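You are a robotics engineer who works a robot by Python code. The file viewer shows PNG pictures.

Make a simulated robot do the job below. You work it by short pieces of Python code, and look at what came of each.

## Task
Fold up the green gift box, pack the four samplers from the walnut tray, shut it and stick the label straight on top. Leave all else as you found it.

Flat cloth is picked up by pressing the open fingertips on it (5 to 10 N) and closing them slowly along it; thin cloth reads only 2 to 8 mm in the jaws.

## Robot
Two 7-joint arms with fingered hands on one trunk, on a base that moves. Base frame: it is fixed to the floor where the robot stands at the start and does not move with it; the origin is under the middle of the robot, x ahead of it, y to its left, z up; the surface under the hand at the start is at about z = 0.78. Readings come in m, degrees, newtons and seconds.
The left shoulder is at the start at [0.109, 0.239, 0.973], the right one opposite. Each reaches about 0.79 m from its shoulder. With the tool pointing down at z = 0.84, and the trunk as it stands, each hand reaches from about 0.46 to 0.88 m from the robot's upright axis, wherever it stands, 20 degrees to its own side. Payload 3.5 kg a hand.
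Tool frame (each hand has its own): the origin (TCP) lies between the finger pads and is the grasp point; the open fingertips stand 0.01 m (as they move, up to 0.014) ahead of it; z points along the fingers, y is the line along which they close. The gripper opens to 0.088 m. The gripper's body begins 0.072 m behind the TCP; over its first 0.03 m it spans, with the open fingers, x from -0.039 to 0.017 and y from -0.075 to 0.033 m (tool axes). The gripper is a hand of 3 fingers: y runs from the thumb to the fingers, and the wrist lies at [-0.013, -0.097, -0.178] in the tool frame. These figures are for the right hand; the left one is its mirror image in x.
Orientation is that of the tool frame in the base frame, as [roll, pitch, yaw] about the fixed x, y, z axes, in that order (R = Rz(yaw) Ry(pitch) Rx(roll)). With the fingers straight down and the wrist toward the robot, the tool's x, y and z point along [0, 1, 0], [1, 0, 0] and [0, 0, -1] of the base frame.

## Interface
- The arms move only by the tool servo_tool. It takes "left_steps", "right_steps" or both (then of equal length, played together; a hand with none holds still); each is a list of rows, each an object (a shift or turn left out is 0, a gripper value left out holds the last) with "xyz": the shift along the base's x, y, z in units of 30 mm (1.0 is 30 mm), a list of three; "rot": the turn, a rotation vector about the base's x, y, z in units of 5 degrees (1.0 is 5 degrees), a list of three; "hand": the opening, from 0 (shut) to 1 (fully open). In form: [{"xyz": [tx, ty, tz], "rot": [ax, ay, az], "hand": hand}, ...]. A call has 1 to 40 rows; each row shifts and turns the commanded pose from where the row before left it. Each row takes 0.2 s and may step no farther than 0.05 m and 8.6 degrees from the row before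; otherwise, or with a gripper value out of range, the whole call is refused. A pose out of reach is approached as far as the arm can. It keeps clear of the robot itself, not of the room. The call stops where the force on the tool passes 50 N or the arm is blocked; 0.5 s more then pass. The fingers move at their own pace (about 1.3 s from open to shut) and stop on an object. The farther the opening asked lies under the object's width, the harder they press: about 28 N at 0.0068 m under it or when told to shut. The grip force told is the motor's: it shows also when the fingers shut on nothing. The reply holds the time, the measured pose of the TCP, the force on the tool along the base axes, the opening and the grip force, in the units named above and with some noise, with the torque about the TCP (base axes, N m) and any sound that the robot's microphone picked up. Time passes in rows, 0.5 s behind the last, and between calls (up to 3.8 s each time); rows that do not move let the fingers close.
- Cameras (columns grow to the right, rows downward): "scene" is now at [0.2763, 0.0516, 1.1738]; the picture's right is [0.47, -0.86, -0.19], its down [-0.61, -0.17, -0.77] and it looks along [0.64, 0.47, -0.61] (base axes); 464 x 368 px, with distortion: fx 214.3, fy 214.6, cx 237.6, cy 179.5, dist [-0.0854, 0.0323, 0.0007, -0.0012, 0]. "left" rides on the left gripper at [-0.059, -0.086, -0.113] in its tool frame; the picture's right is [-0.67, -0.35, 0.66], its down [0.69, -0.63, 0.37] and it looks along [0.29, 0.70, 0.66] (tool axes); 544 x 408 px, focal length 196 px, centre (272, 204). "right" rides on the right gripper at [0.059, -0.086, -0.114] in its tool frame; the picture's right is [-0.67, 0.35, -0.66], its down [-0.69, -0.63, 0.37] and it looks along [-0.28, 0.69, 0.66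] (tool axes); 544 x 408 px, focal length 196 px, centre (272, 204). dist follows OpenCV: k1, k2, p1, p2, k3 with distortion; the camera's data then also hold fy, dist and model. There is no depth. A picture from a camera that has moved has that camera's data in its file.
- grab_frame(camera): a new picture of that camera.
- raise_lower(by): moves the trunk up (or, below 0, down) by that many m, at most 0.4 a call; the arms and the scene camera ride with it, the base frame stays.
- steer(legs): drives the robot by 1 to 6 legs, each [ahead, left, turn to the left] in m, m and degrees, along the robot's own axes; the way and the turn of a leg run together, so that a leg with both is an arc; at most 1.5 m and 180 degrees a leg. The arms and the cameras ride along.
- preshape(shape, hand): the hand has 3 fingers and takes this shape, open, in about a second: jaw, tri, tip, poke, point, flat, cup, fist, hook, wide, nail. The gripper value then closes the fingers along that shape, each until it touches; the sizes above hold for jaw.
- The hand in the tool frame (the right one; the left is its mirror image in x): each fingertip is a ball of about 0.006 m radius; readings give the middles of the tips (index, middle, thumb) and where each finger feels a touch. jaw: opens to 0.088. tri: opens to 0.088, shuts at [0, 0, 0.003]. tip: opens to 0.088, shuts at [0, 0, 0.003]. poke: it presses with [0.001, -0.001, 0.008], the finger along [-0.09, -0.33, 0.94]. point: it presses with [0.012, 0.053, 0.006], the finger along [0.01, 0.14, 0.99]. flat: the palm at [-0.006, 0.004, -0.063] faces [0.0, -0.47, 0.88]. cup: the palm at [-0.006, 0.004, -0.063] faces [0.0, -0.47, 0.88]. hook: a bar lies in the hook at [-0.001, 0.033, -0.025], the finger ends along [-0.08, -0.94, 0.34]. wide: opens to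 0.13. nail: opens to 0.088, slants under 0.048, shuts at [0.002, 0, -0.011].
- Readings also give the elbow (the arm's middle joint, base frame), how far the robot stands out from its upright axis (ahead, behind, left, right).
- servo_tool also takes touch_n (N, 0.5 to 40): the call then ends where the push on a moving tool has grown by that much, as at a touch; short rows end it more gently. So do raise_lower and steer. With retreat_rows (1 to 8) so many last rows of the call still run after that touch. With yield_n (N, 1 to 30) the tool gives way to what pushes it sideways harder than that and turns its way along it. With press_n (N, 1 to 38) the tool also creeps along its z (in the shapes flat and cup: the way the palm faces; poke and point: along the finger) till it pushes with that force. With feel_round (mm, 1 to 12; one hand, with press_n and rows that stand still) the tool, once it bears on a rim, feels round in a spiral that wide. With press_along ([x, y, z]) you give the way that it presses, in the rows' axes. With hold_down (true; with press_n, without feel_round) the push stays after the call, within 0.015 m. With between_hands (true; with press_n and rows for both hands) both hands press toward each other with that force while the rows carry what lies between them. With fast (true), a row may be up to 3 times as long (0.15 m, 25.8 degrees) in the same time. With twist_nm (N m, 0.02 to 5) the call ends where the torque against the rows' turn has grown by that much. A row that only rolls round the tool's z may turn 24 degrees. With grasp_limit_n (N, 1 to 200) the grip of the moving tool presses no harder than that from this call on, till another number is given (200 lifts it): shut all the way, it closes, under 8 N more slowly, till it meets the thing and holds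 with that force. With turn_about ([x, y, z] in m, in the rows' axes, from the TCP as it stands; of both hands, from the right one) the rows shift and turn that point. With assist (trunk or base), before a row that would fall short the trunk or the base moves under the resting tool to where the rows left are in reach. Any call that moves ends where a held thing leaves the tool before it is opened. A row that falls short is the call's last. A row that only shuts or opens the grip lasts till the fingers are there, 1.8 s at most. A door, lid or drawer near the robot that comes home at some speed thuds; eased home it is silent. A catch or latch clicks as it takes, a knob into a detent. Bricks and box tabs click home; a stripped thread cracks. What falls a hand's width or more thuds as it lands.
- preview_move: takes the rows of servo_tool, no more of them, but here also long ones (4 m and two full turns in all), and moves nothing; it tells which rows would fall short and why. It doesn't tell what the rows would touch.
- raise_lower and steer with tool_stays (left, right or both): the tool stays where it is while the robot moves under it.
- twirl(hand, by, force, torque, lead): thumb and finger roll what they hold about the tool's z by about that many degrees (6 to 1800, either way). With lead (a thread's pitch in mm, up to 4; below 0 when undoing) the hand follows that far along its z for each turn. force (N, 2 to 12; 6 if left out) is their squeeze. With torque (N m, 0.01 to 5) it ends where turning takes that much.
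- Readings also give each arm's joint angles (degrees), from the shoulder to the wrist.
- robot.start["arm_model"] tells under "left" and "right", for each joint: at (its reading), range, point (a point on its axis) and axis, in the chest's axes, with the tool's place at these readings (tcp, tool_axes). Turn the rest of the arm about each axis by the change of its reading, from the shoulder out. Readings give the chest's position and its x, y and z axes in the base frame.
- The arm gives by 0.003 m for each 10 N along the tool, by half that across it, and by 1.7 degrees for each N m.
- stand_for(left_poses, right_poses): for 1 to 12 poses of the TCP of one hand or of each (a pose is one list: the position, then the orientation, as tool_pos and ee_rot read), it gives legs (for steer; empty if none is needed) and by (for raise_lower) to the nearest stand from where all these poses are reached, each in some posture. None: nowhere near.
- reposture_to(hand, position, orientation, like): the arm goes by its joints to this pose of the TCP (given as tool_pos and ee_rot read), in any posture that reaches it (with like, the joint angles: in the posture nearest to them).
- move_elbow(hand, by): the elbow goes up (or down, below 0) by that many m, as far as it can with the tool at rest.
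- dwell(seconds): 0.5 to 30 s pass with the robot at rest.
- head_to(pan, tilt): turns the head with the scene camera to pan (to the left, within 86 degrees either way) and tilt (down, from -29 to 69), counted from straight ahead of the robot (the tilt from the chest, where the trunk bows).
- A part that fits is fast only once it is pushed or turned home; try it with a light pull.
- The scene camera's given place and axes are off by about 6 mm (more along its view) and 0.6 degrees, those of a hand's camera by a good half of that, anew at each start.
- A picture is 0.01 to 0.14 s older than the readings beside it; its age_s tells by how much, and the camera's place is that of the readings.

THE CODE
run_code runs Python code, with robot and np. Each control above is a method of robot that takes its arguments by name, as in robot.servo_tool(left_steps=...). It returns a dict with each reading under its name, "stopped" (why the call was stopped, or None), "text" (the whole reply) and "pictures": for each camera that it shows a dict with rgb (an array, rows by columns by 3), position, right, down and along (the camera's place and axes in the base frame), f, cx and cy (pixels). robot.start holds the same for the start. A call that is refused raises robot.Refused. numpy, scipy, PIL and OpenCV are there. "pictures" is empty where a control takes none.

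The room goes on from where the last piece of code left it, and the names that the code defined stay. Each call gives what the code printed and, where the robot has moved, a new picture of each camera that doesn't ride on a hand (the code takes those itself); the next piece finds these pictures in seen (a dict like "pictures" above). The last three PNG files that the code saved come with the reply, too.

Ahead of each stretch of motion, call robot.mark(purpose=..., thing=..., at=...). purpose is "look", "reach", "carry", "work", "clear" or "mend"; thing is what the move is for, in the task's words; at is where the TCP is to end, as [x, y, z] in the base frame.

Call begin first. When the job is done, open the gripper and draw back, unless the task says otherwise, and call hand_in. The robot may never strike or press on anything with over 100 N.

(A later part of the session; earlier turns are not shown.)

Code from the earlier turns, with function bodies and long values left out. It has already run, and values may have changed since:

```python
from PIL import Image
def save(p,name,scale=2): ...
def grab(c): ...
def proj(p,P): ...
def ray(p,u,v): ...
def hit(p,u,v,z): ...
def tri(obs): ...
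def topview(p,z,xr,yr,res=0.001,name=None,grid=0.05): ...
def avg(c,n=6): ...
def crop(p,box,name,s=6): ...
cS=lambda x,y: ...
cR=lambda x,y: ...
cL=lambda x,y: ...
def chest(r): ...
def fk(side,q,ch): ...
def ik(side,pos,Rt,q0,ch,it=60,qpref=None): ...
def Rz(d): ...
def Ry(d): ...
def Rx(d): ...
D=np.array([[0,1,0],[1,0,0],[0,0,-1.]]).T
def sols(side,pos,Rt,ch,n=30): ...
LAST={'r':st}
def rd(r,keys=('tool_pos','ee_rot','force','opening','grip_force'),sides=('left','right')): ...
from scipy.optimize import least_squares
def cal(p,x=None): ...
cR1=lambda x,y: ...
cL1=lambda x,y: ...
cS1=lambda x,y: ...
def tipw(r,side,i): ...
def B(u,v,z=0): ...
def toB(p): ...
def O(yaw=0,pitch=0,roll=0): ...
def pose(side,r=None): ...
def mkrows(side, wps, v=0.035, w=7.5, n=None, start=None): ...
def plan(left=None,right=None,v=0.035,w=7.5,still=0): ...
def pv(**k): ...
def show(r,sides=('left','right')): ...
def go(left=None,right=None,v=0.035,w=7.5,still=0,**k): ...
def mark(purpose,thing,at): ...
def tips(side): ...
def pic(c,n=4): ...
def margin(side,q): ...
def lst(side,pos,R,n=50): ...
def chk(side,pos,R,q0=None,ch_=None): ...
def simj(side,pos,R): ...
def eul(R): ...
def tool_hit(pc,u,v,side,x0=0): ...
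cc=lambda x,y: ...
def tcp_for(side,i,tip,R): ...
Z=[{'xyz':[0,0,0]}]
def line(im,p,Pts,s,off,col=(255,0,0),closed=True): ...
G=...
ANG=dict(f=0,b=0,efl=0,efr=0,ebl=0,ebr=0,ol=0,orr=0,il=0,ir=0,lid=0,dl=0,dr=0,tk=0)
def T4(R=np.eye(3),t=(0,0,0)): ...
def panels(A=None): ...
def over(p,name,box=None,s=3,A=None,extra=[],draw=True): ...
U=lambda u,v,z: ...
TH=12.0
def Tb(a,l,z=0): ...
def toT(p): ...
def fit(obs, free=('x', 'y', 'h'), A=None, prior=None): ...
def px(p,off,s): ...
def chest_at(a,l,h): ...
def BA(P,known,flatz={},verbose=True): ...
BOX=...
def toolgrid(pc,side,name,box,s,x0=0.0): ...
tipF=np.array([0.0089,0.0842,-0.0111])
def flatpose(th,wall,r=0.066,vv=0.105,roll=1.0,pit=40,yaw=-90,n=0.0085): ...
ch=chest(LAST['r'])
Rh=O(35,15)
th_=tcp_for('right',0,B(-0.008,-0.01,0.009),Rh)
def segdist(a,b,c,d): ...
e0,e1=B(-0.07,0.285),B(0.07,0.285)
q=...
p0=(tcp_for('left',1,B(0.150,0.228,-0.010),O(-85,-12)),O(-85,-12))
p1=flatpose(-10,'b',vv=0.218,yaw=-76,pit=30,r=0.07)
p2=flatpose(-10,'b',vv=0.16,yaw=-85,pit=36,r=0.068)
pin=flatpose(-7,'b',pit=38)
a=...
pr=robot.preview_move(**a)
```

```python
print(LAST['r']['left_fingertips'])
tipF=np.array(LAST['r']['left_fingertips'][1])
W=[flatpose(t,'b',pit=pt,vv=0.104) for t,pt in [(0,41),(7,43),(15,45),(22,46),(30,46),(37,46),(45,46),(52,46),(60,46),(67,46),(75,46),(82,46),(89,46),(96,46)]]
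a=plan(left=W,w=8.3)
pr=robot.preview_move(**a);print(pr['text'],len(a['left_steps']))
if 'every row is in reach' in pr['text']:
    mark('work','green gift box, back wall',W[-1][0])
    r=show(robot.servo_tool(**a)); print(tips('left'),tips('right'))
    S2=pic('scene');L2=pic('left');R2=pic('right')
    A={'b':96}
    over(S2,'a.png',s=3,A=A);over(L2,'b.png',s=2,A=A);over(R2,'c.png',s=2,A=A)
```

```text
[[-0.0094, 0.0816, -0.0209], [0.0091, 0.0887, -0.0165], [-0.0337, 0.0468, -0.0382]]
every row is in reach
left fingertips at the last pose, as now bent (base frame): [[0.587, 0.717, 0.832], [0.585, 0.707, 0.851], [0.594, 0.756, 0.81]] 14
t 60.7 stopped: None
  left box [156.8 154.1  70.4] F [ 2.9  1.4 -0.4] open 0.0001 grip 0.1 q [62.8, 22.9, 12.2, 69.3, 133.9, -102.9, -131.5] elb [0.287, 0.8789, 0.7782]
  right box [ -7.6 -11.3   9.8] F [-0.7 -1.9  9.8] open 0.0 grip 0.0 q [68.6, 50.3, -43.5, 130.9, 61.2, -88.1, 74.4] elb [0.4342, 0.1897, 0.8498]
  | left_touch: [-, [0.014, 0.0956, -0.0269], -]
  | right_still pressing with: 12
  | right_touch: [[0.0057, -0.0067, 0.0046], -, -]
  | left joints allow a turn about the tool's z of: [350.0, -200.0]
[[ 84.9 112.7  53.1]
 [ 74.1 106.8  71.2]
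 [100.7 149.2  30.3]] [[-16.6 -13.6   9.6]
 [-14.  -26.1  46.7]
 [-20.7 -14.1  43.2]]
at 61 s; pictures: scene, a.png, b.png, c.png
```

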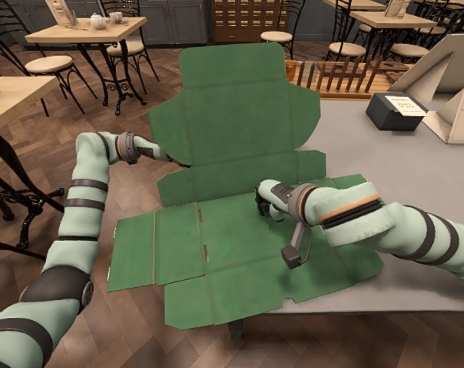

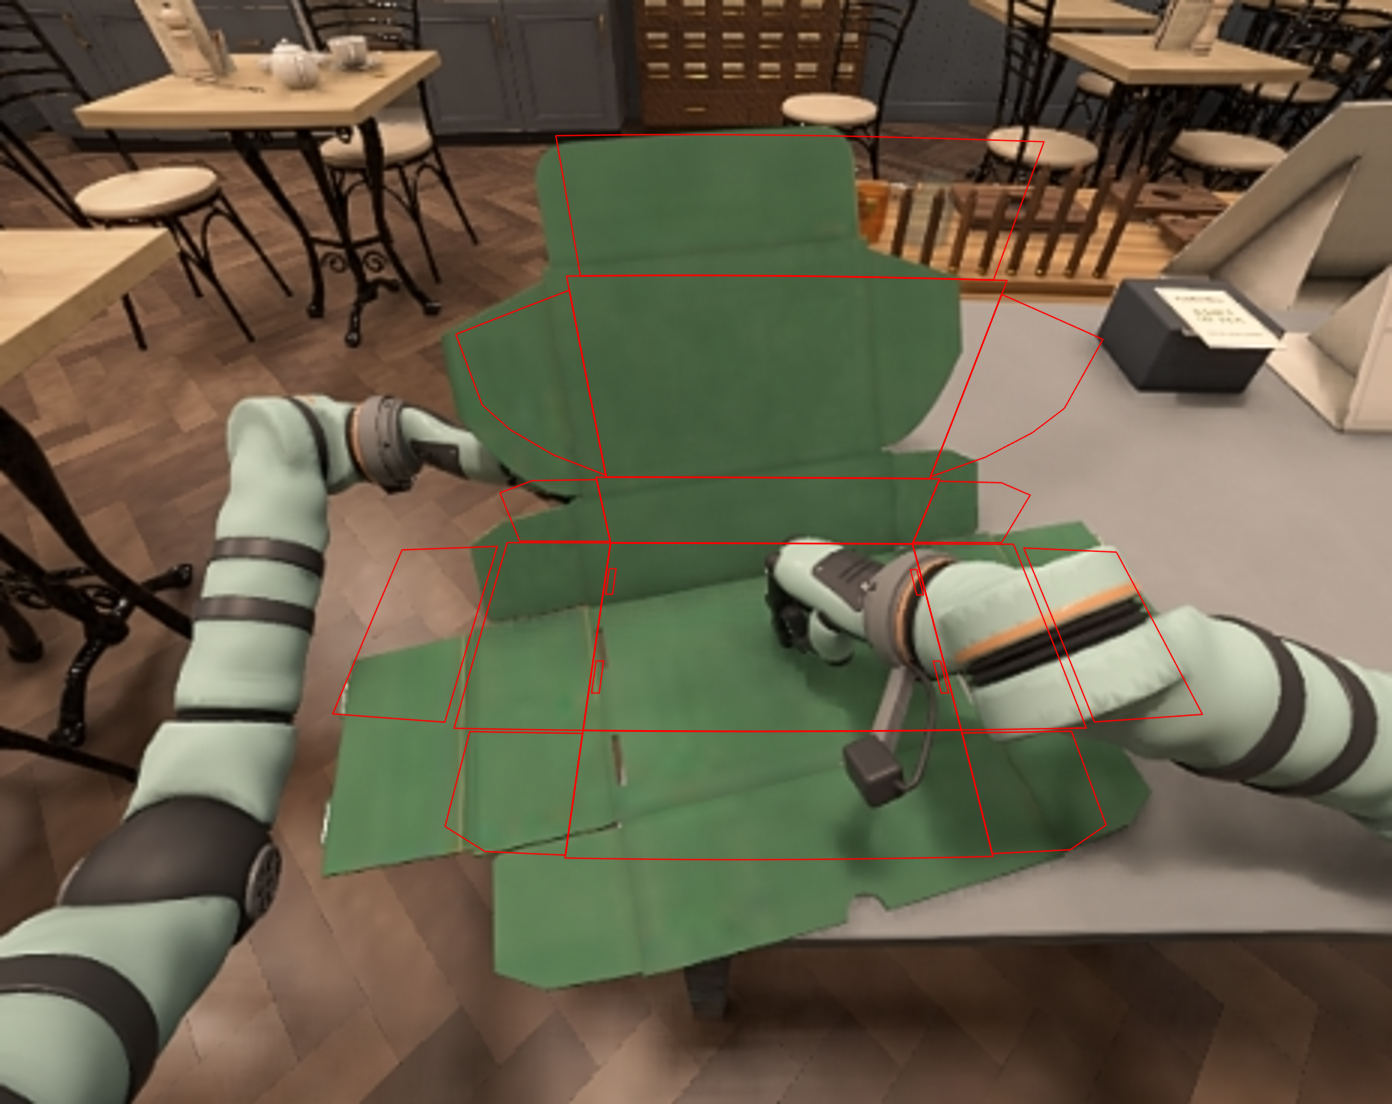

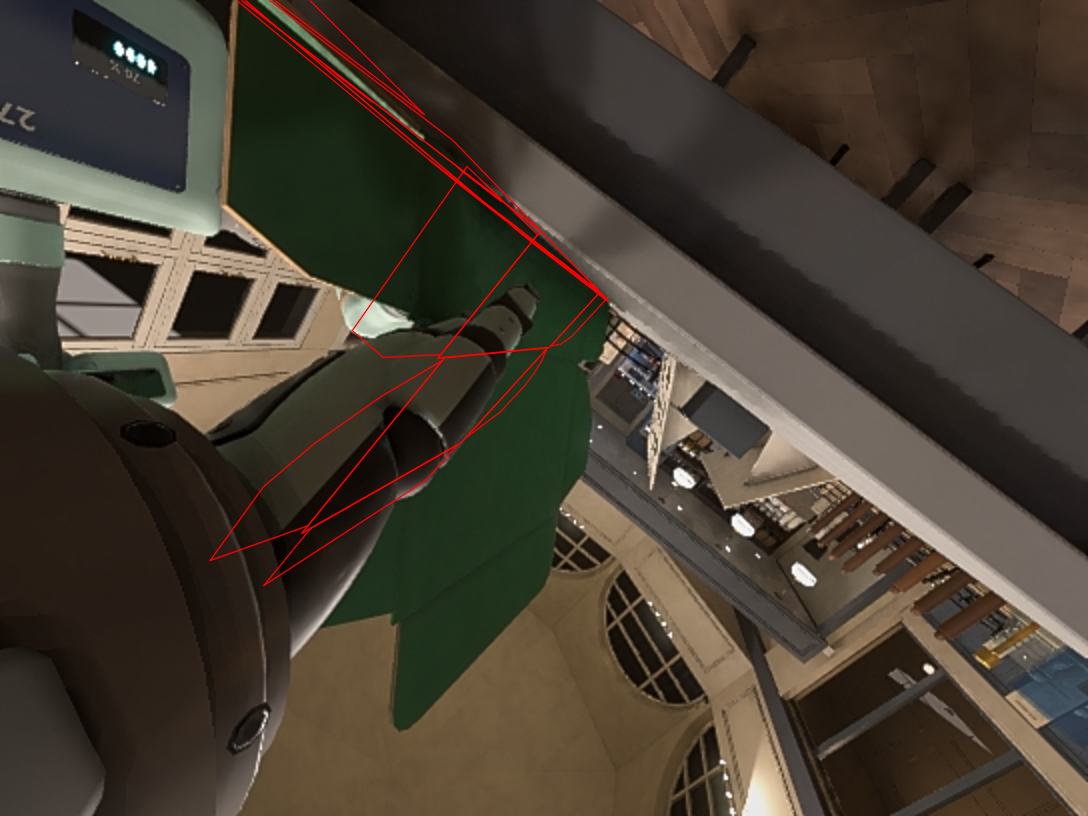

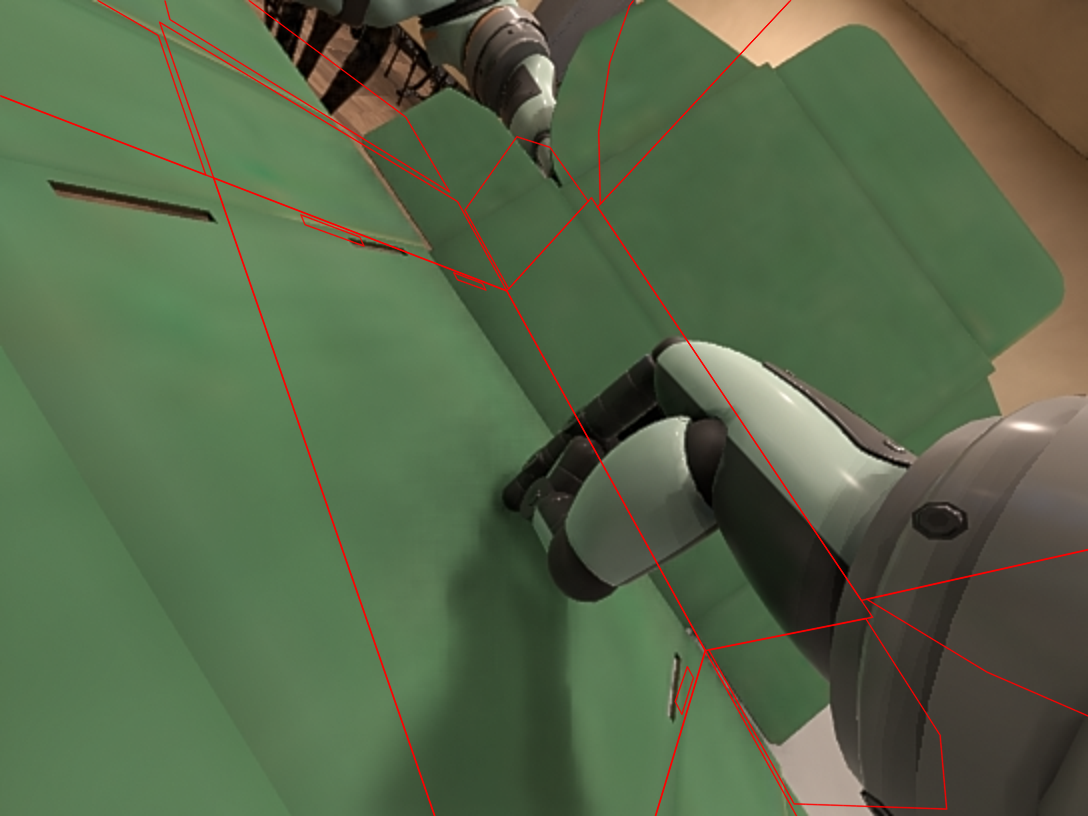

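```python
s_=px(S2,(0,0),3); r_=px(R2,(0,0),2)
G.update(tuck=0.071)
fit([s_(620,825,'base',1),s_(587,606,'base',2),s_(323,876,'il',1),s_(645,975,'f',2),s_(1150,792,'efr',2),s_(1082,522,'ir',2),
     s_(580,497,'lid',3),s_(884,448,'lid',0),s_(442,337,'dl',4),s_(960,288,'dr',4),s_(477,541,'ebl',2),s_(977,458,'ebr',2),
     s_(700,131,'tk',(1,2)),s_(800,127,'tk',(1,2)),s_(700,253,'lid',(1,2)),
     r_(430,248,'base',2),r_(690,630,'base',3),r_(560,185,'lid',3),r_(770,65,'lid',2),r_(993,368,'lid',1),r_(455,90,'ebl',3),r_(960,130,'tk',(1,2))],
    free=('x','y','h','b','lid','tk','ebl','ol'),A={'b':65})
print(toT(BOX['c']),tips('left'),tips('right'))
over(S2,'a.png',s=3);over(R2,'c.png',s=2)
r=show(robot.dwell(seconds=1.0))
```

```text
Traceback (most recent call last):
  File "code35", line 4, in <module>
    fit([s_(620,825,'base',1),s_(587,606,'base',2),s_(323,876,'il',1),s_(645,975,'f',2),s_(1150,792,'efr',2),s_(1082,522,'ir',2),
    ~~~^^^^^^^^^^^^^^^^^^^^^^^^^^^^^^^^^^^^^^^^^^^^^^^^^^^^^^^^^^^^^^^^^^^^^^^^^^^^^^^^^^^^^^^^^^^^^^^^^^^^^^^^^^^^^^^^^^^^^^^^^^
  File "code23", line 22, in fit
    s=least_squares(res,x0,loss='soft_l1'); setx(s.x)
  File "code23", line 18, in res
    k=np.argmin(np.linalg.norm((seg[1:]+seg[:-1])/2-[u,v],axis=1)); d=seg[k+1]-seg[k];d/=np.linalg.norm(d)
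ValueError: attempt to get argmin of an empty sequence
at 61 s; pictures: none, as the robot has not moved
```

```python
def fit(obs,free=('x','y','h'),A=None):
    A={**ANG,**(A or {})}; c0=BOX['c'].copy();h0=BOX['h']
    base=np.array([c0[0]*1000 if k=='x' else c0[1]*1000 if k=='y' else c0[2]*1000 if k=='z' else h0 if k=='h' else A[k] for k in free],float)
    def setx(x):
        for k,val in zip(free,x+base):
            if k in 'xyz':BOX['c']['xyz'.index(k)]=val/1000
            elif k=='h':BOX['h']=float(val)
            else:A[k]=float(val)
    def res(x):
        setx(x);Pn=panels(A);o=[]
        for p,u,v,n,i in obs:
            if isinstance(i,tuple):
                d=ray(p,u,v); nn=np.cross(Pn[n][i[0]]-p['position'],Pn[n][i[1]]-p['position']); nn/=np.linalg.norm(nn)
                o+=[p['f']*(d@nn)/(d@p['along']),0]
            else: o+=list(proj(p,Pn[n][i])-[u,v])
        return np.nan_to_num(np.array(o),nan=100)
    s=least_squares(res,np.zeros(len(free))+0.1,x_scale=5.)
    s=least_squares(res,s.x,loss='soft_l1',x_scale=5.); setx(s.x)
    print({k:float(round(v,1)) for k,v in zip(free,s.x+base)},'res',np.round(np.linalg.norm(res(s.x).reshape(-1,2),axis=1),1))
    ANG.update(A)
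BOX={'c':Tb(0.165,-0.09),'h':23.}
fit([s_(620,825,'base',1),s_(587,606,'base',2),s_(323,876,'il',1),s_(645,975,'f',2),s_(1150,792,'efr',2),s_(1082,522,'ir',2),
     s_(580,497,'lid',3),s_(884,448,'lid',0),s_(442,337,'dl',4),s_(960,288,'dr',4),s_(477,541,'ebl',2),s_(977,458,'ebr',2),
     s_(700,131,'tk',(1,2)),s_(800,127,'tk',(1,2)),s_(700,253,'lid',(1,2)),
     r_(430,248,'base',2),r_(690,630,'base',3),r_(560,185,'lid',3),r_(770,65,'lid',2),r_(993,368,'lid',1),r_(455,90,'ebl',3),r_(960,130,'tk',(1,2))],
    free=('x','y','h','b','lid','tk','ebl','ol'),A={'b':65})
print(toT(BOX['c']),tips('left'),tips('right'))
over(S2,'a.png',s=3);over(R2,'c.png',s=2)
r=show(robot.dwell(seconds=1.0))
```

```text
{'x': 497.8, 'y': 575.4, 'h': 25.7, 'b': 60.7, 'lid': -5.6, 'tk': 6.1, 'ebl': 21.2, 'ol': -0.3} res [ 0.5  1.1  0.2  0.6  0.6  0.7  1.8  1.8  0.6  3.1  5.5  0.7  0.5  0.2  0.2  2.4  1.5  1.5  2.4  2.  21.2  0.1]
[ 0.1587 -0.0957  0.    ] [[141.4  89.5  53.1]
 [129.4  86.3  71.2]
 [165.3 121.3  30.3]] [[ 12.9  -9.3   9.6]
 [ 12.5 -22.1  46.7]
 [  8.8  -8.7  43.2]]
t 61.8 stopped: None
  left box [221.4 113.5  70.6] F [ 0.7  0.9 -1.6] open 0.0001 grip 0.0 q [62.9, 22.9, 12.1, 69.0, 134.0, -103.0, -131.5] elb [0.2872, 0.8787, 0.7731]
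  right box [22.7 -9.2  9.9] F [-2.5 -0.5 12.5] open 0.0 grip 0.0 q [68.7, 50.3, -43.4, 130.8, 61.3, -88.0, 74.3] elb [0.4387, 0.1927, 0.85]
  | left_mean force: [1.29, 1.69, -0.97]
  | left_touch: [-, [0.0113, 0.0955, -0.0156], -]
  | right_mean force: [-1.44, -1.64, 12.13]
  | right_still pressing with: 12
  | right_touch: [[0.006, -0.0072, 0.0044], -, -]
at 62 s; pictures: scene, a.png, c.png
```

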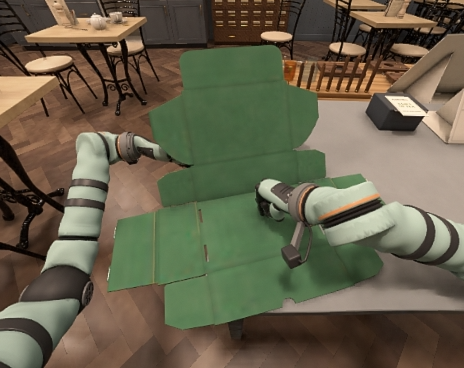

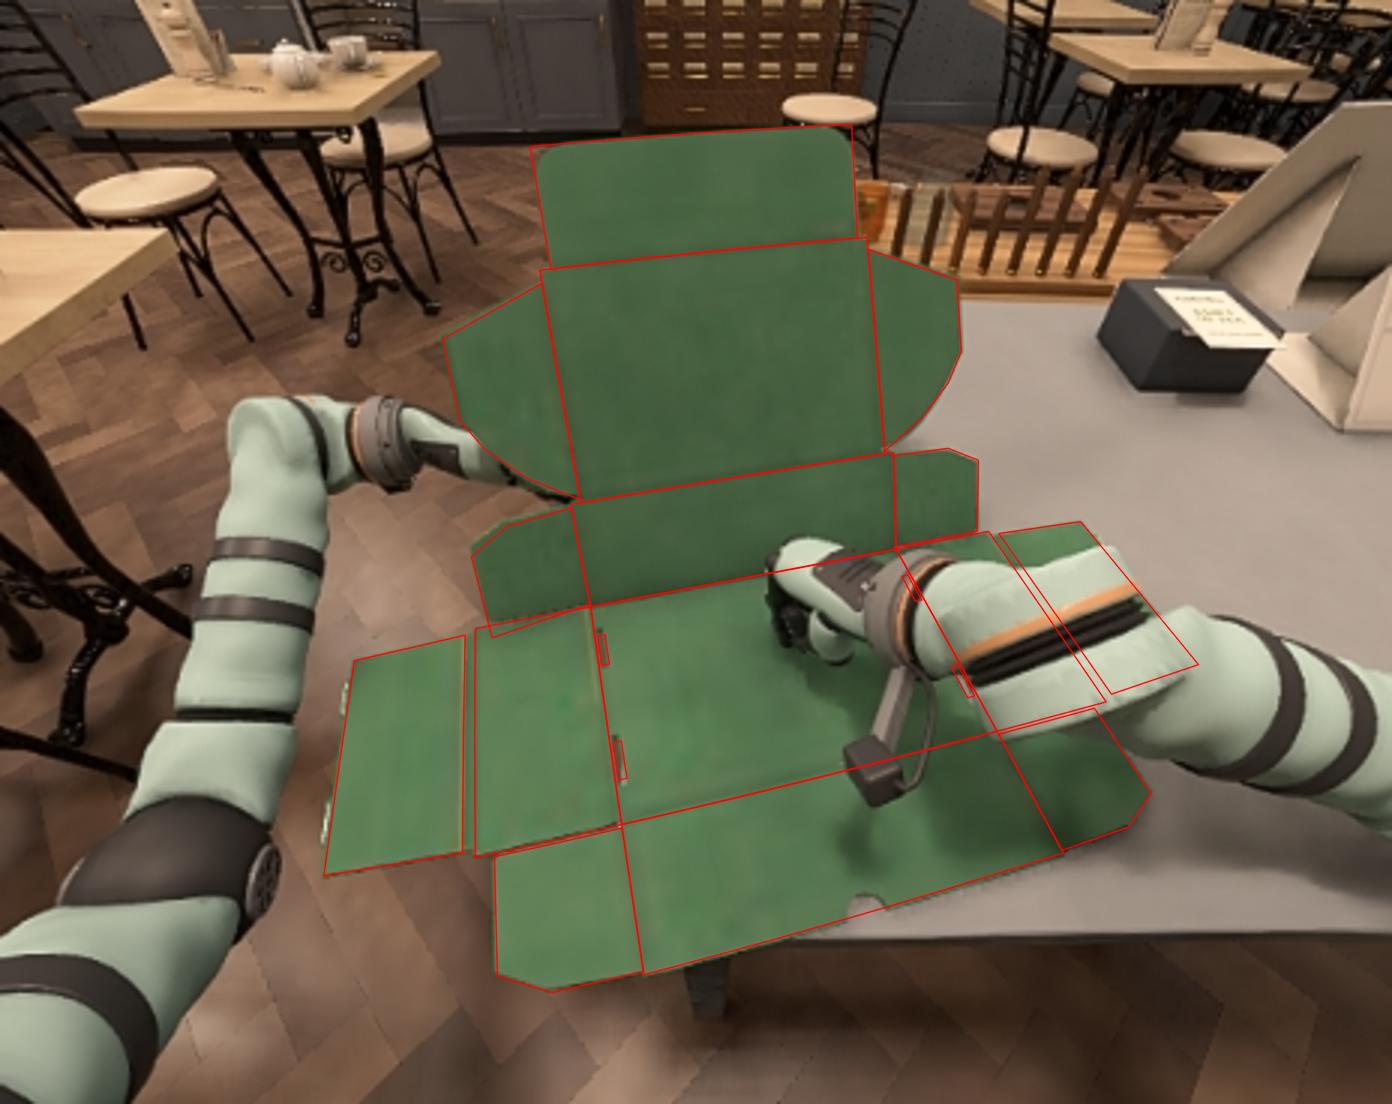

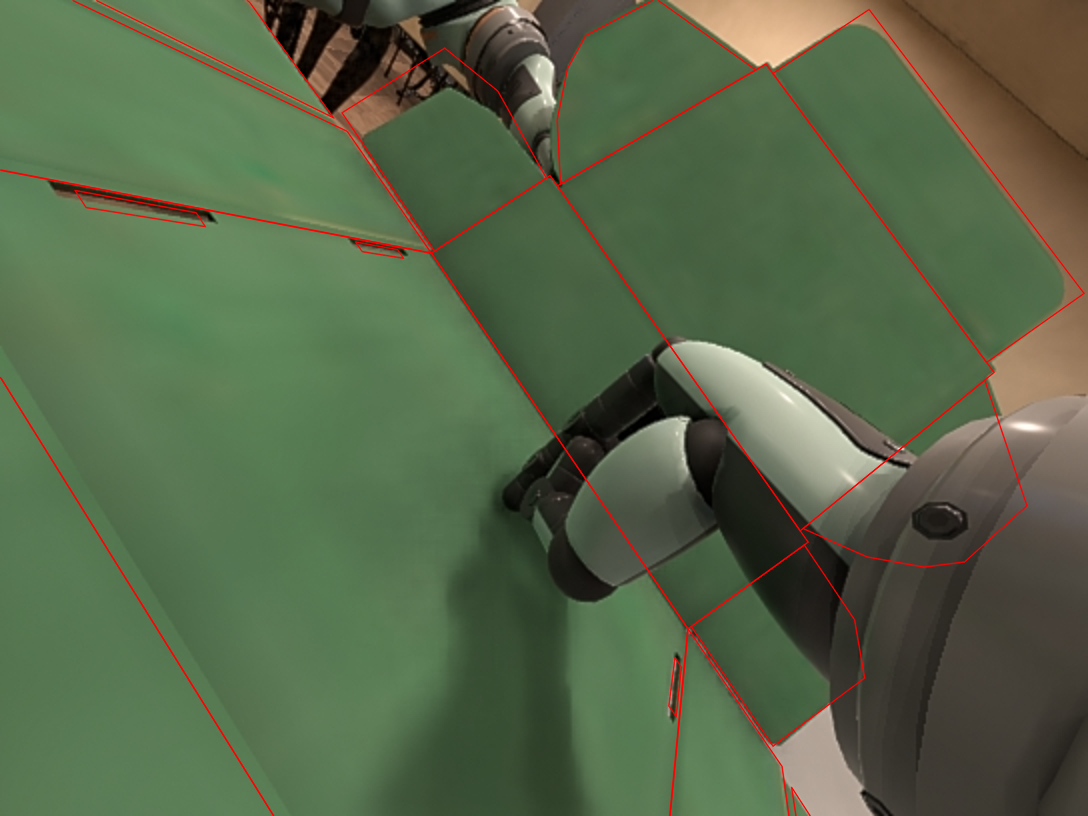

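```python
ANG['ebl']=0
S3=pic('scene');R3=pic('right');L3=pic('left')
s_=px(S3,(0,0),3); r_=px(R3,(0,0),2)
over(S3,'a.png',s=3);over(R3,'c.png',s=2)
d=np.abs(R3['rgb'].astype(int)-R2['rgb'].astype(int)).sum(2).clip(0,255).astype(np.uint8); Image.fromarray(d).resize((1088,816)).save('b.png')
print(LAST['r']['left_wrist_torque'],LAST['r']['right_wrist_torque'])
```

```text
[0.14, -0.1, -0.04] [0.01, 0.11, 0.01]
at 62 s; pictures: a.png, c.png, b.png
```

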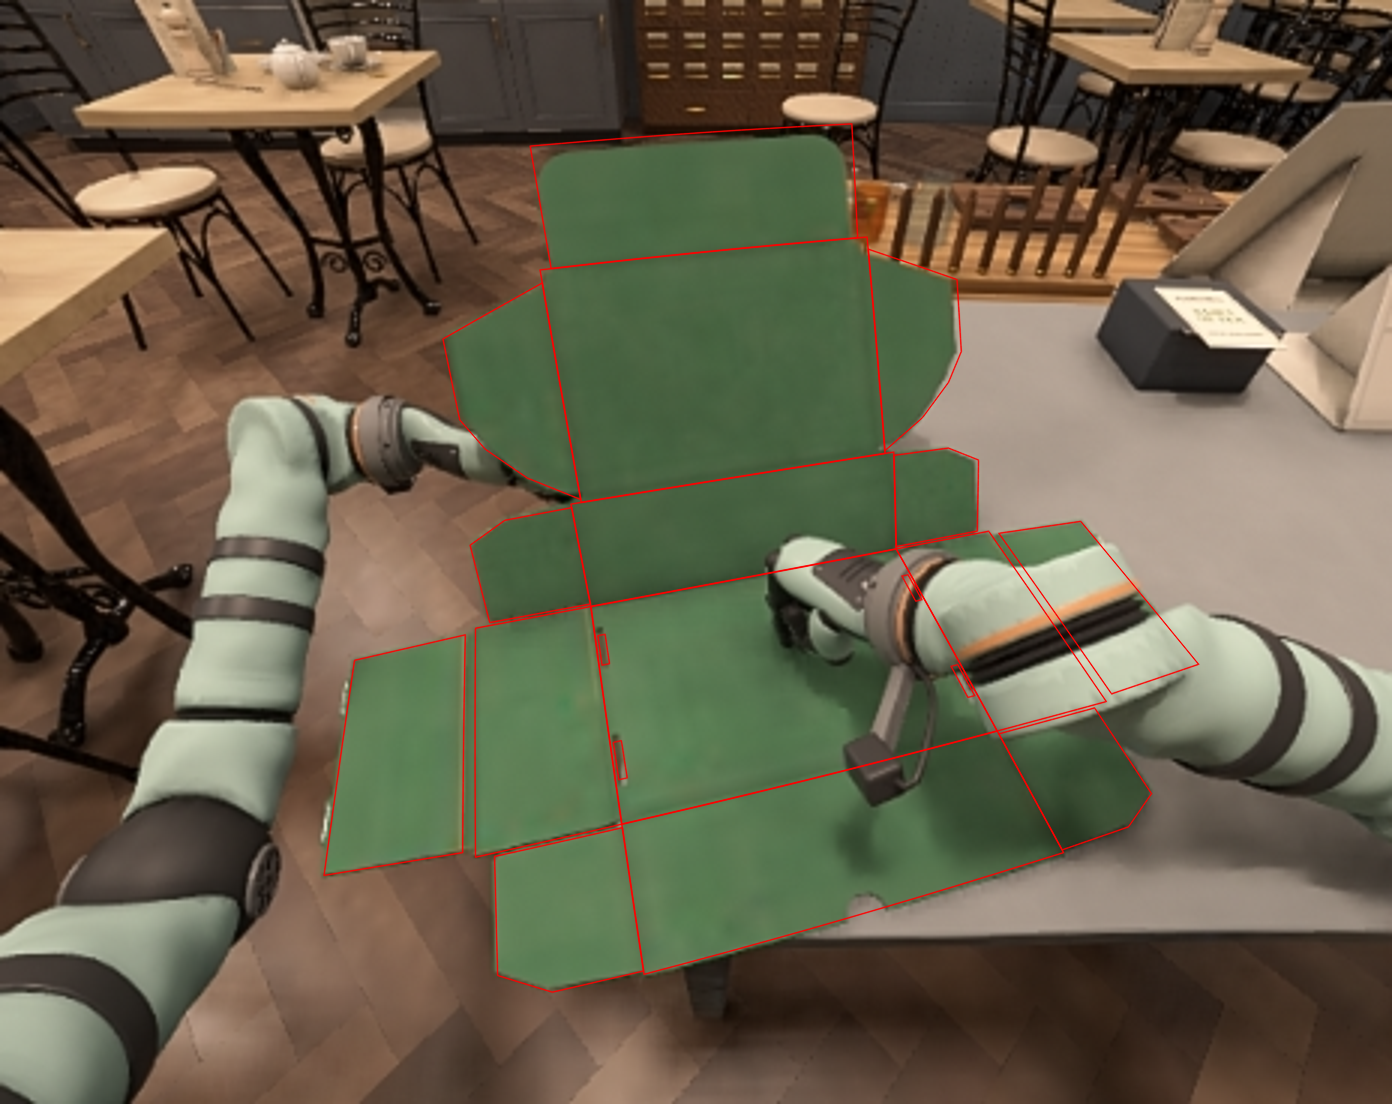

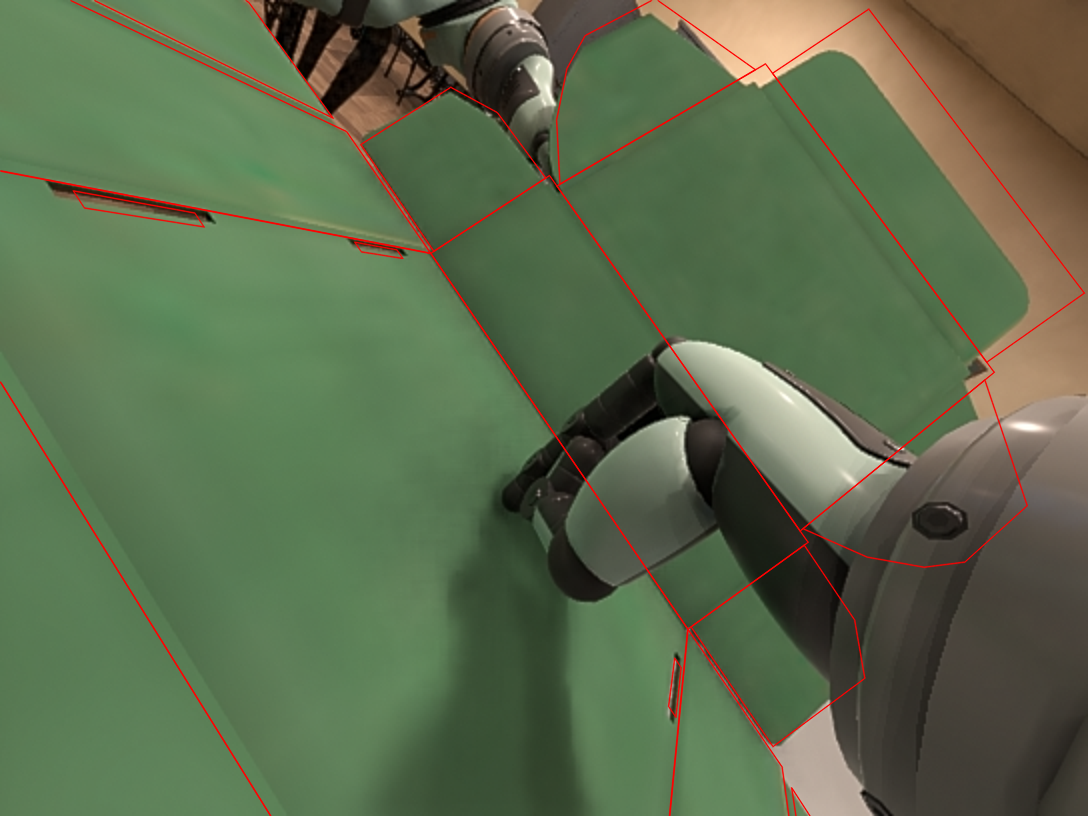

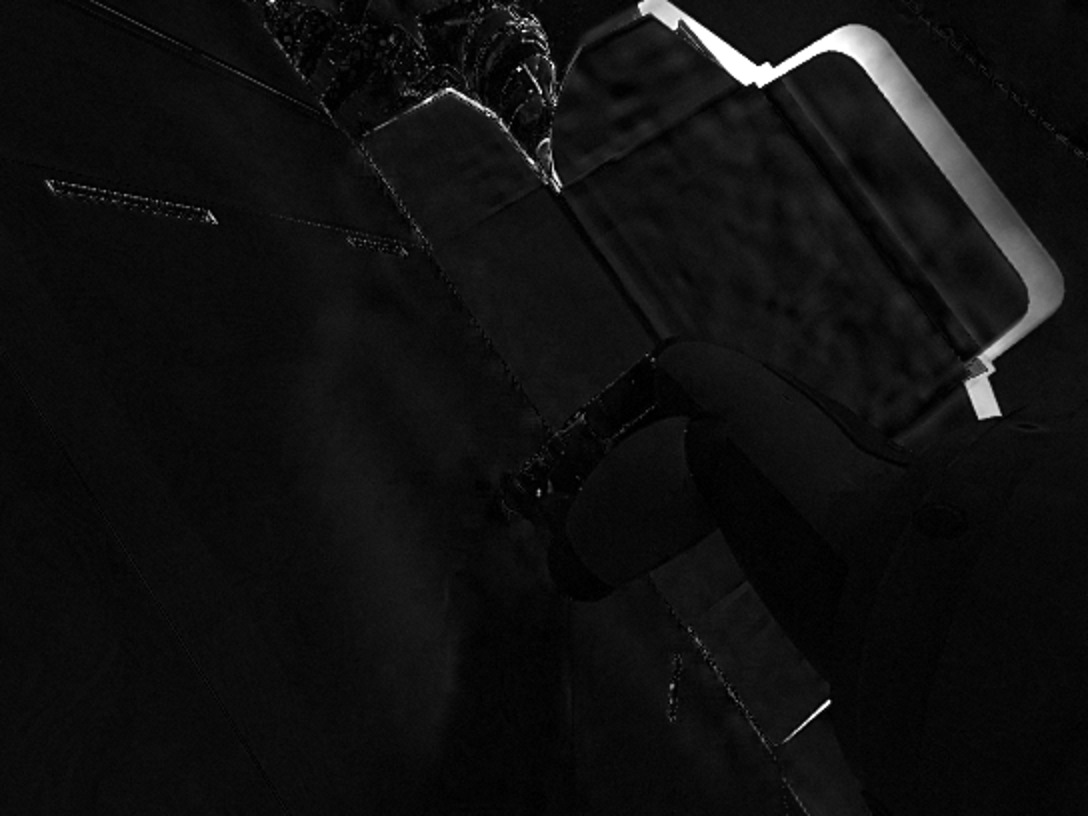

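```python
def lpose(th,r,vv,roll,pit=46,yaw=-100,n=0.0085):
    t=np.radians(th); tip=B(0.078+r*np.cos(t)+n*np.sin(t),vv,0.0028+r*np.sin(t)-n*np.cos(t))
    Rr=Rz(BOX['h'])@Ry(-roll)@Rz(-BOX['h'])@O(yaw,pit)
    return tip-Rr@tipF,Rr
p,R=pose('left')
tipnow=p+R@tipF; print(toB(tipnow))
def tipat(th,r,vv,n=0.0085):
    t=np.radians(th); return B(0.078+r*np.cos(t)+n*np.sin(t),vv,0.0028+r*np.sin(t)-n*np.cos(t))
def rollby(R,d): return Rz(BOX['h'])@Ry(-d)@Rz(-BOX['h'])@R
W=[(tipat(th,0.078,0.09)-rollby(R,d)@tipF,rollby(R,d)) for th,d in [(50,-15),(40,-30),(32,-42)]]
a=plan(left=W,v=0.008,w=5,still=3); print(robot.preview_move(**a)['text'])
mark('mend','green gift box, back wall',W[-1][0])
r=show(robot.servo_tool(**a)); print(tips('left'))
S3=pic('scene');R3=pic('right');L3=pic('left')
over(S3,'a.png',s=3,A={'b':35,'lid':-10});over(R3,'c.png',s=2,A={'b':35,'lid':-10})
```

```text
[0.1358 0.0835 0.0714]
every row is in reach
left fingertips at the last pose, as now bent (base frame): [[0.584, 0.722, 0.798], [0.593, 0.718, 0.815], [0.571, 0.752, 0.766]]
t 66.2 stopped: None
  left box [212.2 117.5 -22.2] F [ 1.5  1.1 -0.1] open 0.0001 grip 0.2 q [58.7, 22.9, 7.7, 58.6, 140.3, -98.4, -107.5] elb [0.2723, 0.8828, 0.7597]
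  right box [20.7 -8.5 10.2] F [-4.4 -2.7 12.4] open 0.0 grip 0.0 q [68.5, 50.4, -43.4, 131.0, 61.2, -87.9, 74.2] elb [0.4328, 0.1919, 0.8483]
  | left_mean force: [0.54, 0.8, -0.54]
  | left_touch: [-, [0.0119, 0.0964, -0.0156], -]
  | right_mean force: [-3.09, -2.38, 11.88]
  | right_still pressing with: 12
  | right_touch: [[0.0037, -0.0002, 0.0081], -, -]
  | left joints allow a turn about the tool's z of: [360.0, -100.0]
[[141.6  94.2  18.4]
 [148.7  87.2  36.9]
 [144.  126.  -14.5]]
at 66 s; pictures: scene, a.png, c.png
```

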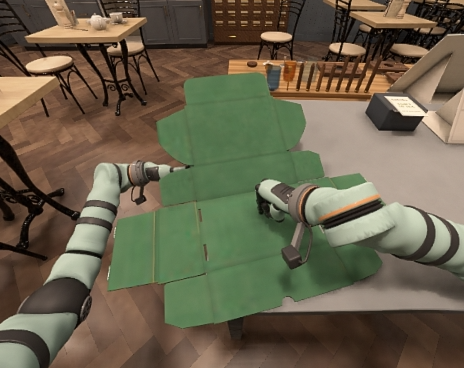

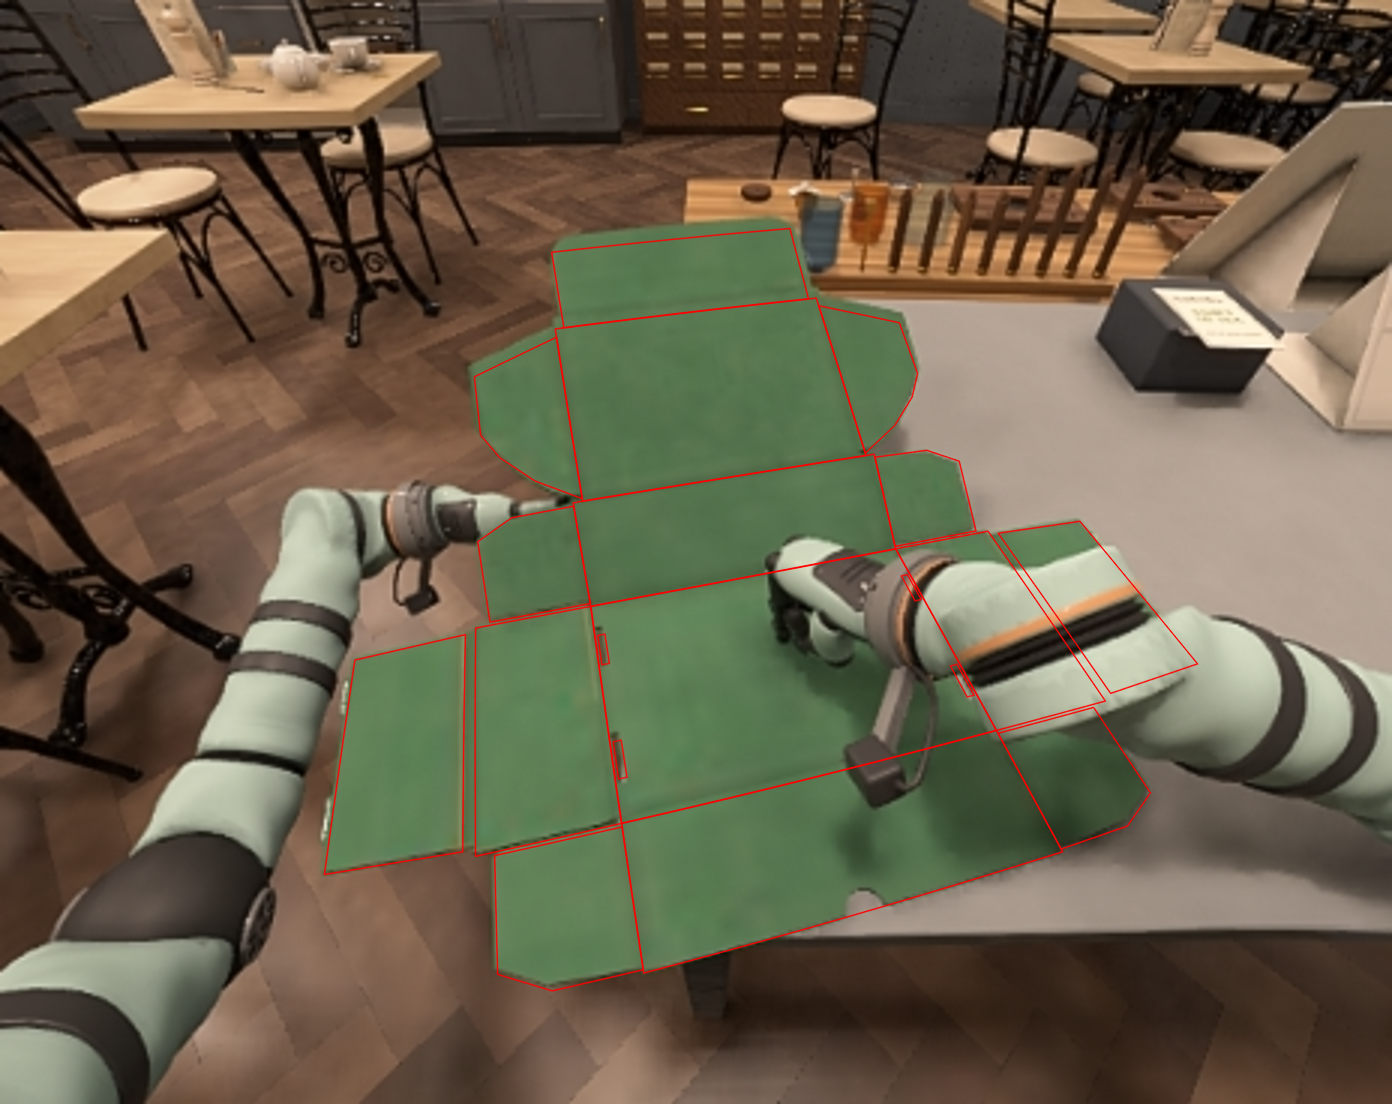

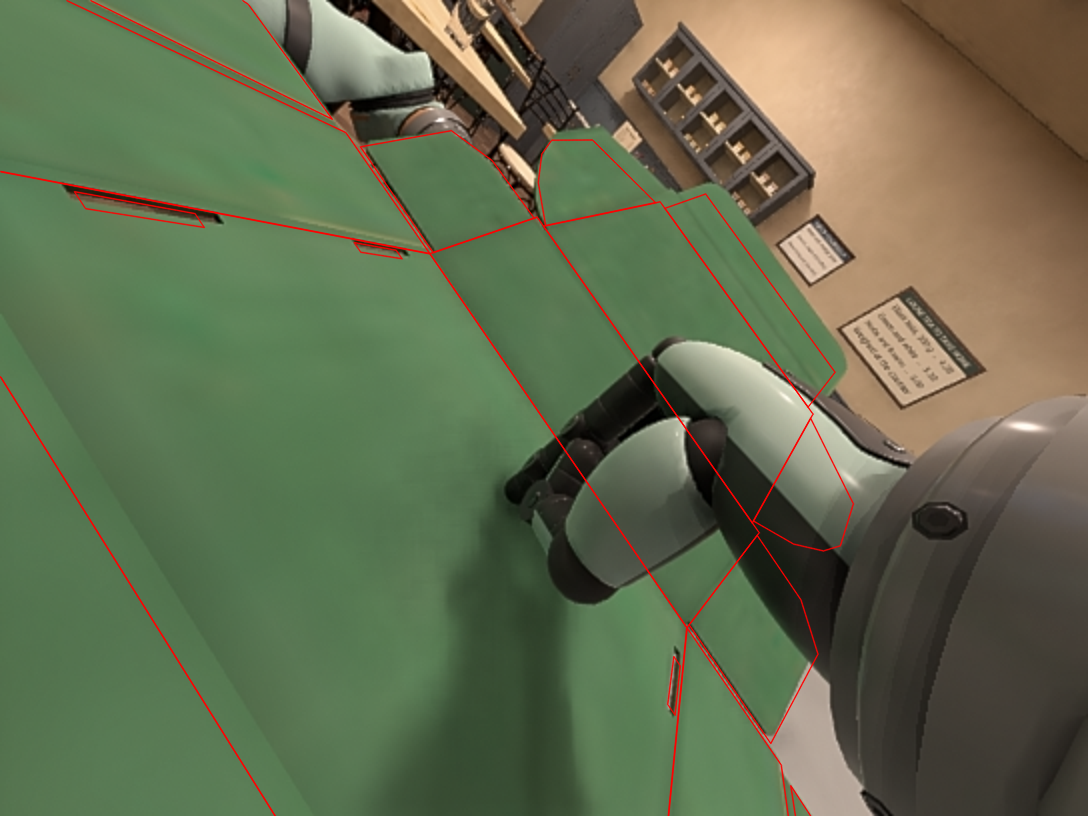

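```python
ch=chest(LAST['r'])
Rh=O(30,15); th_=tcp_for('right',0,B(-0.032,0.012,0.009),Rh); print(chk('right',th_,Rh))
def OT(yaw=0,pitch=0,roll=0): return Rz(TH+yaw)@Ry(-pitch)@Rx(roll)@D
def lidpose(th,ph,s,vv,roll,n=0.0085):
    t=np.radians(th);t2=np.radians(th+ph)
    tip=B(0.078+0.0765*np.cos(t)+s*np.cos(t2)+n*np.sin(t2),vv,0.0028+0.0765*np.sin(t)+s*np.sin(t2)-n*np.cos(t2))
    Rr=Rz(TH)@Ry(-roll)@Rz(-TH)@OT(-90,46)
    return tip-Rr@tipF,Rr
WL=[lidpose(*x) for x in [(36,-4,0.015,0.08,50),(39,0,0.035,0.068,50),(45,3,0.048,0.06,54),(53,6,0.05,0.06,60),(61,8,0.05,0.06,67),(69,8,0.05,0.06,74),(77,8,0.05,0.06,81),(85,9,0.05,0.06,88),(93,10,0.05,0.06,95),(101,11,0.05,0.06,101),(108,12,0.05,0.06,106)]]
q=np.array(LAST['r']['left_joint angles'])
for p,R in WL+[lidpose(122,14,0.05,0.06,114)]:
    q,e=ik('left',p,R,q,ch); P_=fk('left',q,ch)[2]; print(np.round(q),round(e,3),'d',round(segdist(P_[4],P_[5],B(-0.07,0.285),B(0.07,0.285)),3),np.round(toB(P_[3]),2),np.round(toB(P_[5]),2))
print(robot.preview_move(**plan(left=WL,v=0.015))['text'])
print(robot.preview_move(**plan(right=[(pose('right')[0]+[0,0,0.012],None),(th_+[0,0,0.008],Rh),(th_,None)]))['text'])
```

```text
q [ 66  51 -44 138  64 -87  71] m 5 err 0.000 elb [-0.23 -0.33  0.06]
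[  65.   28.    2.   55.  138. -101.  -98.] 0.0 d 0.071 [-0.05  0.38  0.01] [0.23 0.31 0.04]
[  70.   27.    1.   50.  138. -101.  -98.] 0.0 d 0.067 [-0.03  0.37  0.03] [0.25 0.3  0.06]
[  71.   27.    2.   52.  137. -100. -100.] 0.0 d 0.068 [-0.03  0.36  0.04] [0.25 0.29 0.08]
[  69.   27.    3.   60.  136.  -98. -101.] 0.0 d 0.071 [-0.04  0.37  0.03] [0.23 0.29 0.09]
[  67.   27.    4.   67.  134.  -96. -104.] 0.0 d 0.071 [-0.04  0.37  0.02] [0.22 0.29 0.11]
[  65.   26.    5.   74.  132.  -95. -107.] 0.0 d 0.071 [-0.05  0.37  0.01] [0.2  0.29 0.12]
[  63.   25.    7.   80.  131.  -94. -110.] 0.0 d 0.07 [-0.06  0.37 -0.  ] [0.19 0.29 0.13]
[  60.   24.    8.   86.  129.  -94. -114.] 0.0 d 0.067 [-0.07  0.37 -0.01] [0.17 0.29 0.13]
[  58.   22.    9.   92.  128.  -93. -117.] 0.0 d 0.064 [-0.08  0.37 -0.02] [0.15 0.29 0.14]
[  56.   21.   10.   97.  127.  -93. -121.] 0.0 d 0.06 [-0.09  0.37 -0.03] [0.13 0.29 0.14]
[  53.   19.   10.  101.  126.  -93. -124.] 0.0 d 0.056 [-0.1   0.37 -0.04] [0.11 0.29 0.13]
[  48.   16.   11.  109.  124.  -94. -130.] 0.0 d 0.048 [-0.13  0.37 -0.06] [0.08 0.29 0.12]
every row is in reach
left fingertips at the last pose, as now bent (base frame): [[0.509, 0.656, 0.886], [0.503, 0.645, 0.903], [0.519, 0.695, 0.866]]
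every row is in reach
right fingertips at the last pose, as now bent (base frame): [[0.466, 0.572, 0.783], [0.469, 0.558, 0.822], [0.459, 0.566, 0.817]]
at 66 s; pictures: scene
```

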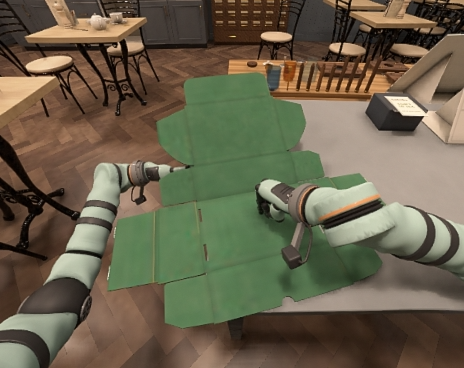

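```python
def lidpose(th,ph,s,vv,roll,yaw=-90,pit=46,n=0.0085):
    t=np.radians(th);t2=np.radians(th+ph)
    tip=B(0.078+0.0765*np.cos(t)+s*np.cos(t2)+n*np.sin(t2),vv,0.0028+0.0765*np.sin(t)+s*np.sin(t2)-n*np.cos(t2))
    Rr=Rz(TH)@Ry(-roll)@Rz(-TH)@OT(yaw,pit)
    return tip-Rr@tipF,Rr
SP=[(36,-4,0.015,0.08,50,-90),(39,0,0.035,0.068,50,-90),(45,3,0.048,0.06,54,-91),(53,6,0.05,0.06,60,-93),(61,8,0.05,0.06,67,-95),(69,8,0.05,0.06,74,-97),(77,8,0.05,0.06,81,-99),(85,9,0.05,0.06,88,-101),(93,10,0.05,0.06,95,-103),(101,11,0.05,0.06,101,-105),(108,12,0.05,0.06,106,-107)]
WL=[lidpose(*x) for x in SP]
q=np.array(LAST['r']['left_joint angles'])
for p,R in WL+[lidpose(122,14,0.05,0.06,114,-110)]:
    q,e=ik('left',p,R,q,ch); P_=fk('left',q,ch)[2]; print(np.round(q),round(e,3),'d',round(segdist(P_[4],P_[5],B(-0.07,0.285),B(0.07,0.285)),3),np.round(toB(P_[3]),2),np.round(toB(P_[5]),2))
mark('mend','green gift box, hold the base',th_)
r=go(right=[(pose('right')[0]+[0,0,0.012],None),(th_+[0,0,0.007],Rh)],v=0.025)
if not r['stopped']:
    r=show(robot.servo_tool(right_steps=[{'xyz':[0,0,-0.1]}]*2+Z*2,press_n=12,press_along=[0,0,-1],hold_down=True)); print(tips('right'))
S3=pic('scene');over(S3,'a.png',s=3,A={'b':35,'lid':-6})
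```

```text
[  65.   28.    2.   55.  138. -101.  -98.] 0.0 d 0.071 [-0.05  0.38  0.01] [0.23 0.31 0.04]
[  70.   27.    1.   50.  138. -101.  -98.] 0.0 d 0.067 [-0.03  0.37  0.03] [0.25 0.3  0.06]
[  72.   28.    1.   51.  137. -101.  -99.] 0.0 d 0.07 [-0.03  0.36  0.04] [0.25 0.29 0.08]
[  71.   28.    1.   58.  136. -101. -100.] 0.0 d 0.077 [-0.03  0.37  0.04] [0.24 0.29 0.11]
[  70.   29.    2.   65.  134. -100. -101.] 0.0 d 0.082 [-0.03  0.37  0.04] [0.23 0.29 0.13]
[  68.   29.    2.   72.  132.  -99. -103.] 0.0 d 0.086 [-0.04  0.38  0.03] [0.21 0.29 0.15]
[  67.   29.    3.   79.  130.  -98. -105.] 0.0 d 0.09 [-0.04  0.38  0.02] [0.19 0.29 0.16]
[  65.   29.    3.   87.  127.  -97. -106.] 0.0 d 0.092 [-0.05  0.39  0.02] [0.17 0.29 0.18]
[  63.   29.    4.   95.  124.  -97. -108.] 0.0 d 0.093 [-0.05  0.39  0.01] [0.14 0.29 0.19]
[  60.   29.    4.  102.  120.  -96. -109.] 0.0 d 0.094 [-0.06  0.4  -0.  ] [0.12 0.29 0.2 ]
[  58.   29.    4.  108.  117.  -95. -109.] 0.0 d 0.093 [-0.07  0.4  -0.01] [0.09 0.29 0.2 ]
[  54.   27.    4.  119.  111.  -95. -111.] 0.0 d 0.089 [-0.09  0.4  -0.03] [0.05 0.29 0.2 ]
t 67.5 stopped: None
  left box [212.7 117.5 -22.5] F [-0.1  0.2 -0.6] open 0.0001 grip 0.0 q [58.5, 22.9, 7.7, 59.2, 140.2, -98.3, -107.4] elb [0.2689, 0.88, 0.7597]
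  right box [-28.3  11.3  11.4] F [1.1 0.9 1.6] open 0.0 grip 0.0 q [67.8, 52.2, -44.1, 139.1, 65.0, -88.2, 72.9] elb [0.4316, 0.1822, 0.8501]
  | left_touch: [-, [0.0121, 0.0959, -0.0199], -]
  | right_touch: [[0.0044, 0.0024, 0.009], -, -]
  | right joints allow a turn about the tool's z of: [40.0, -300.0]
t 68.8 stopped: None
  left box [212.3 117.4 -22.5] F [ 0.3  0.3 -0.2] open 0.0001 grip 0.0 q [58.6, 22.9, 7.7, 58.7, 140.2, -98.3, -107.5] elb [0.2686, 0.8813, 0.7595]
  right box [-28.   10.3  10.8] F [-0.9 -1.6 15.2] open 0.0 grip 0.1 q [67.3, 52.1, -44.0, 138.9, 64.2, -87.4, 72.3] elb [0.4316, 0.1812, 0.8497]
  | left_mean force: [0.27, 0.28, -0.71]
  | left_touch: [-, [0.0128, 0.0909, -0.0195], -]
  | right_mean force: [0.97, -1.32, 14.44]
  | right_still pressing with: 12
  | right_touch: [[0.004, 0.0029, 0.0088], -, -]
  | right joints allow a turn about the tool's z of: [50.0, -290.0]
[[-27.9  12.8   8.1]
 [-35.5  -3.7  47.9]
 [-40.5   9.4  43.7]]
at 69 s; pictures: scene, a.png
```

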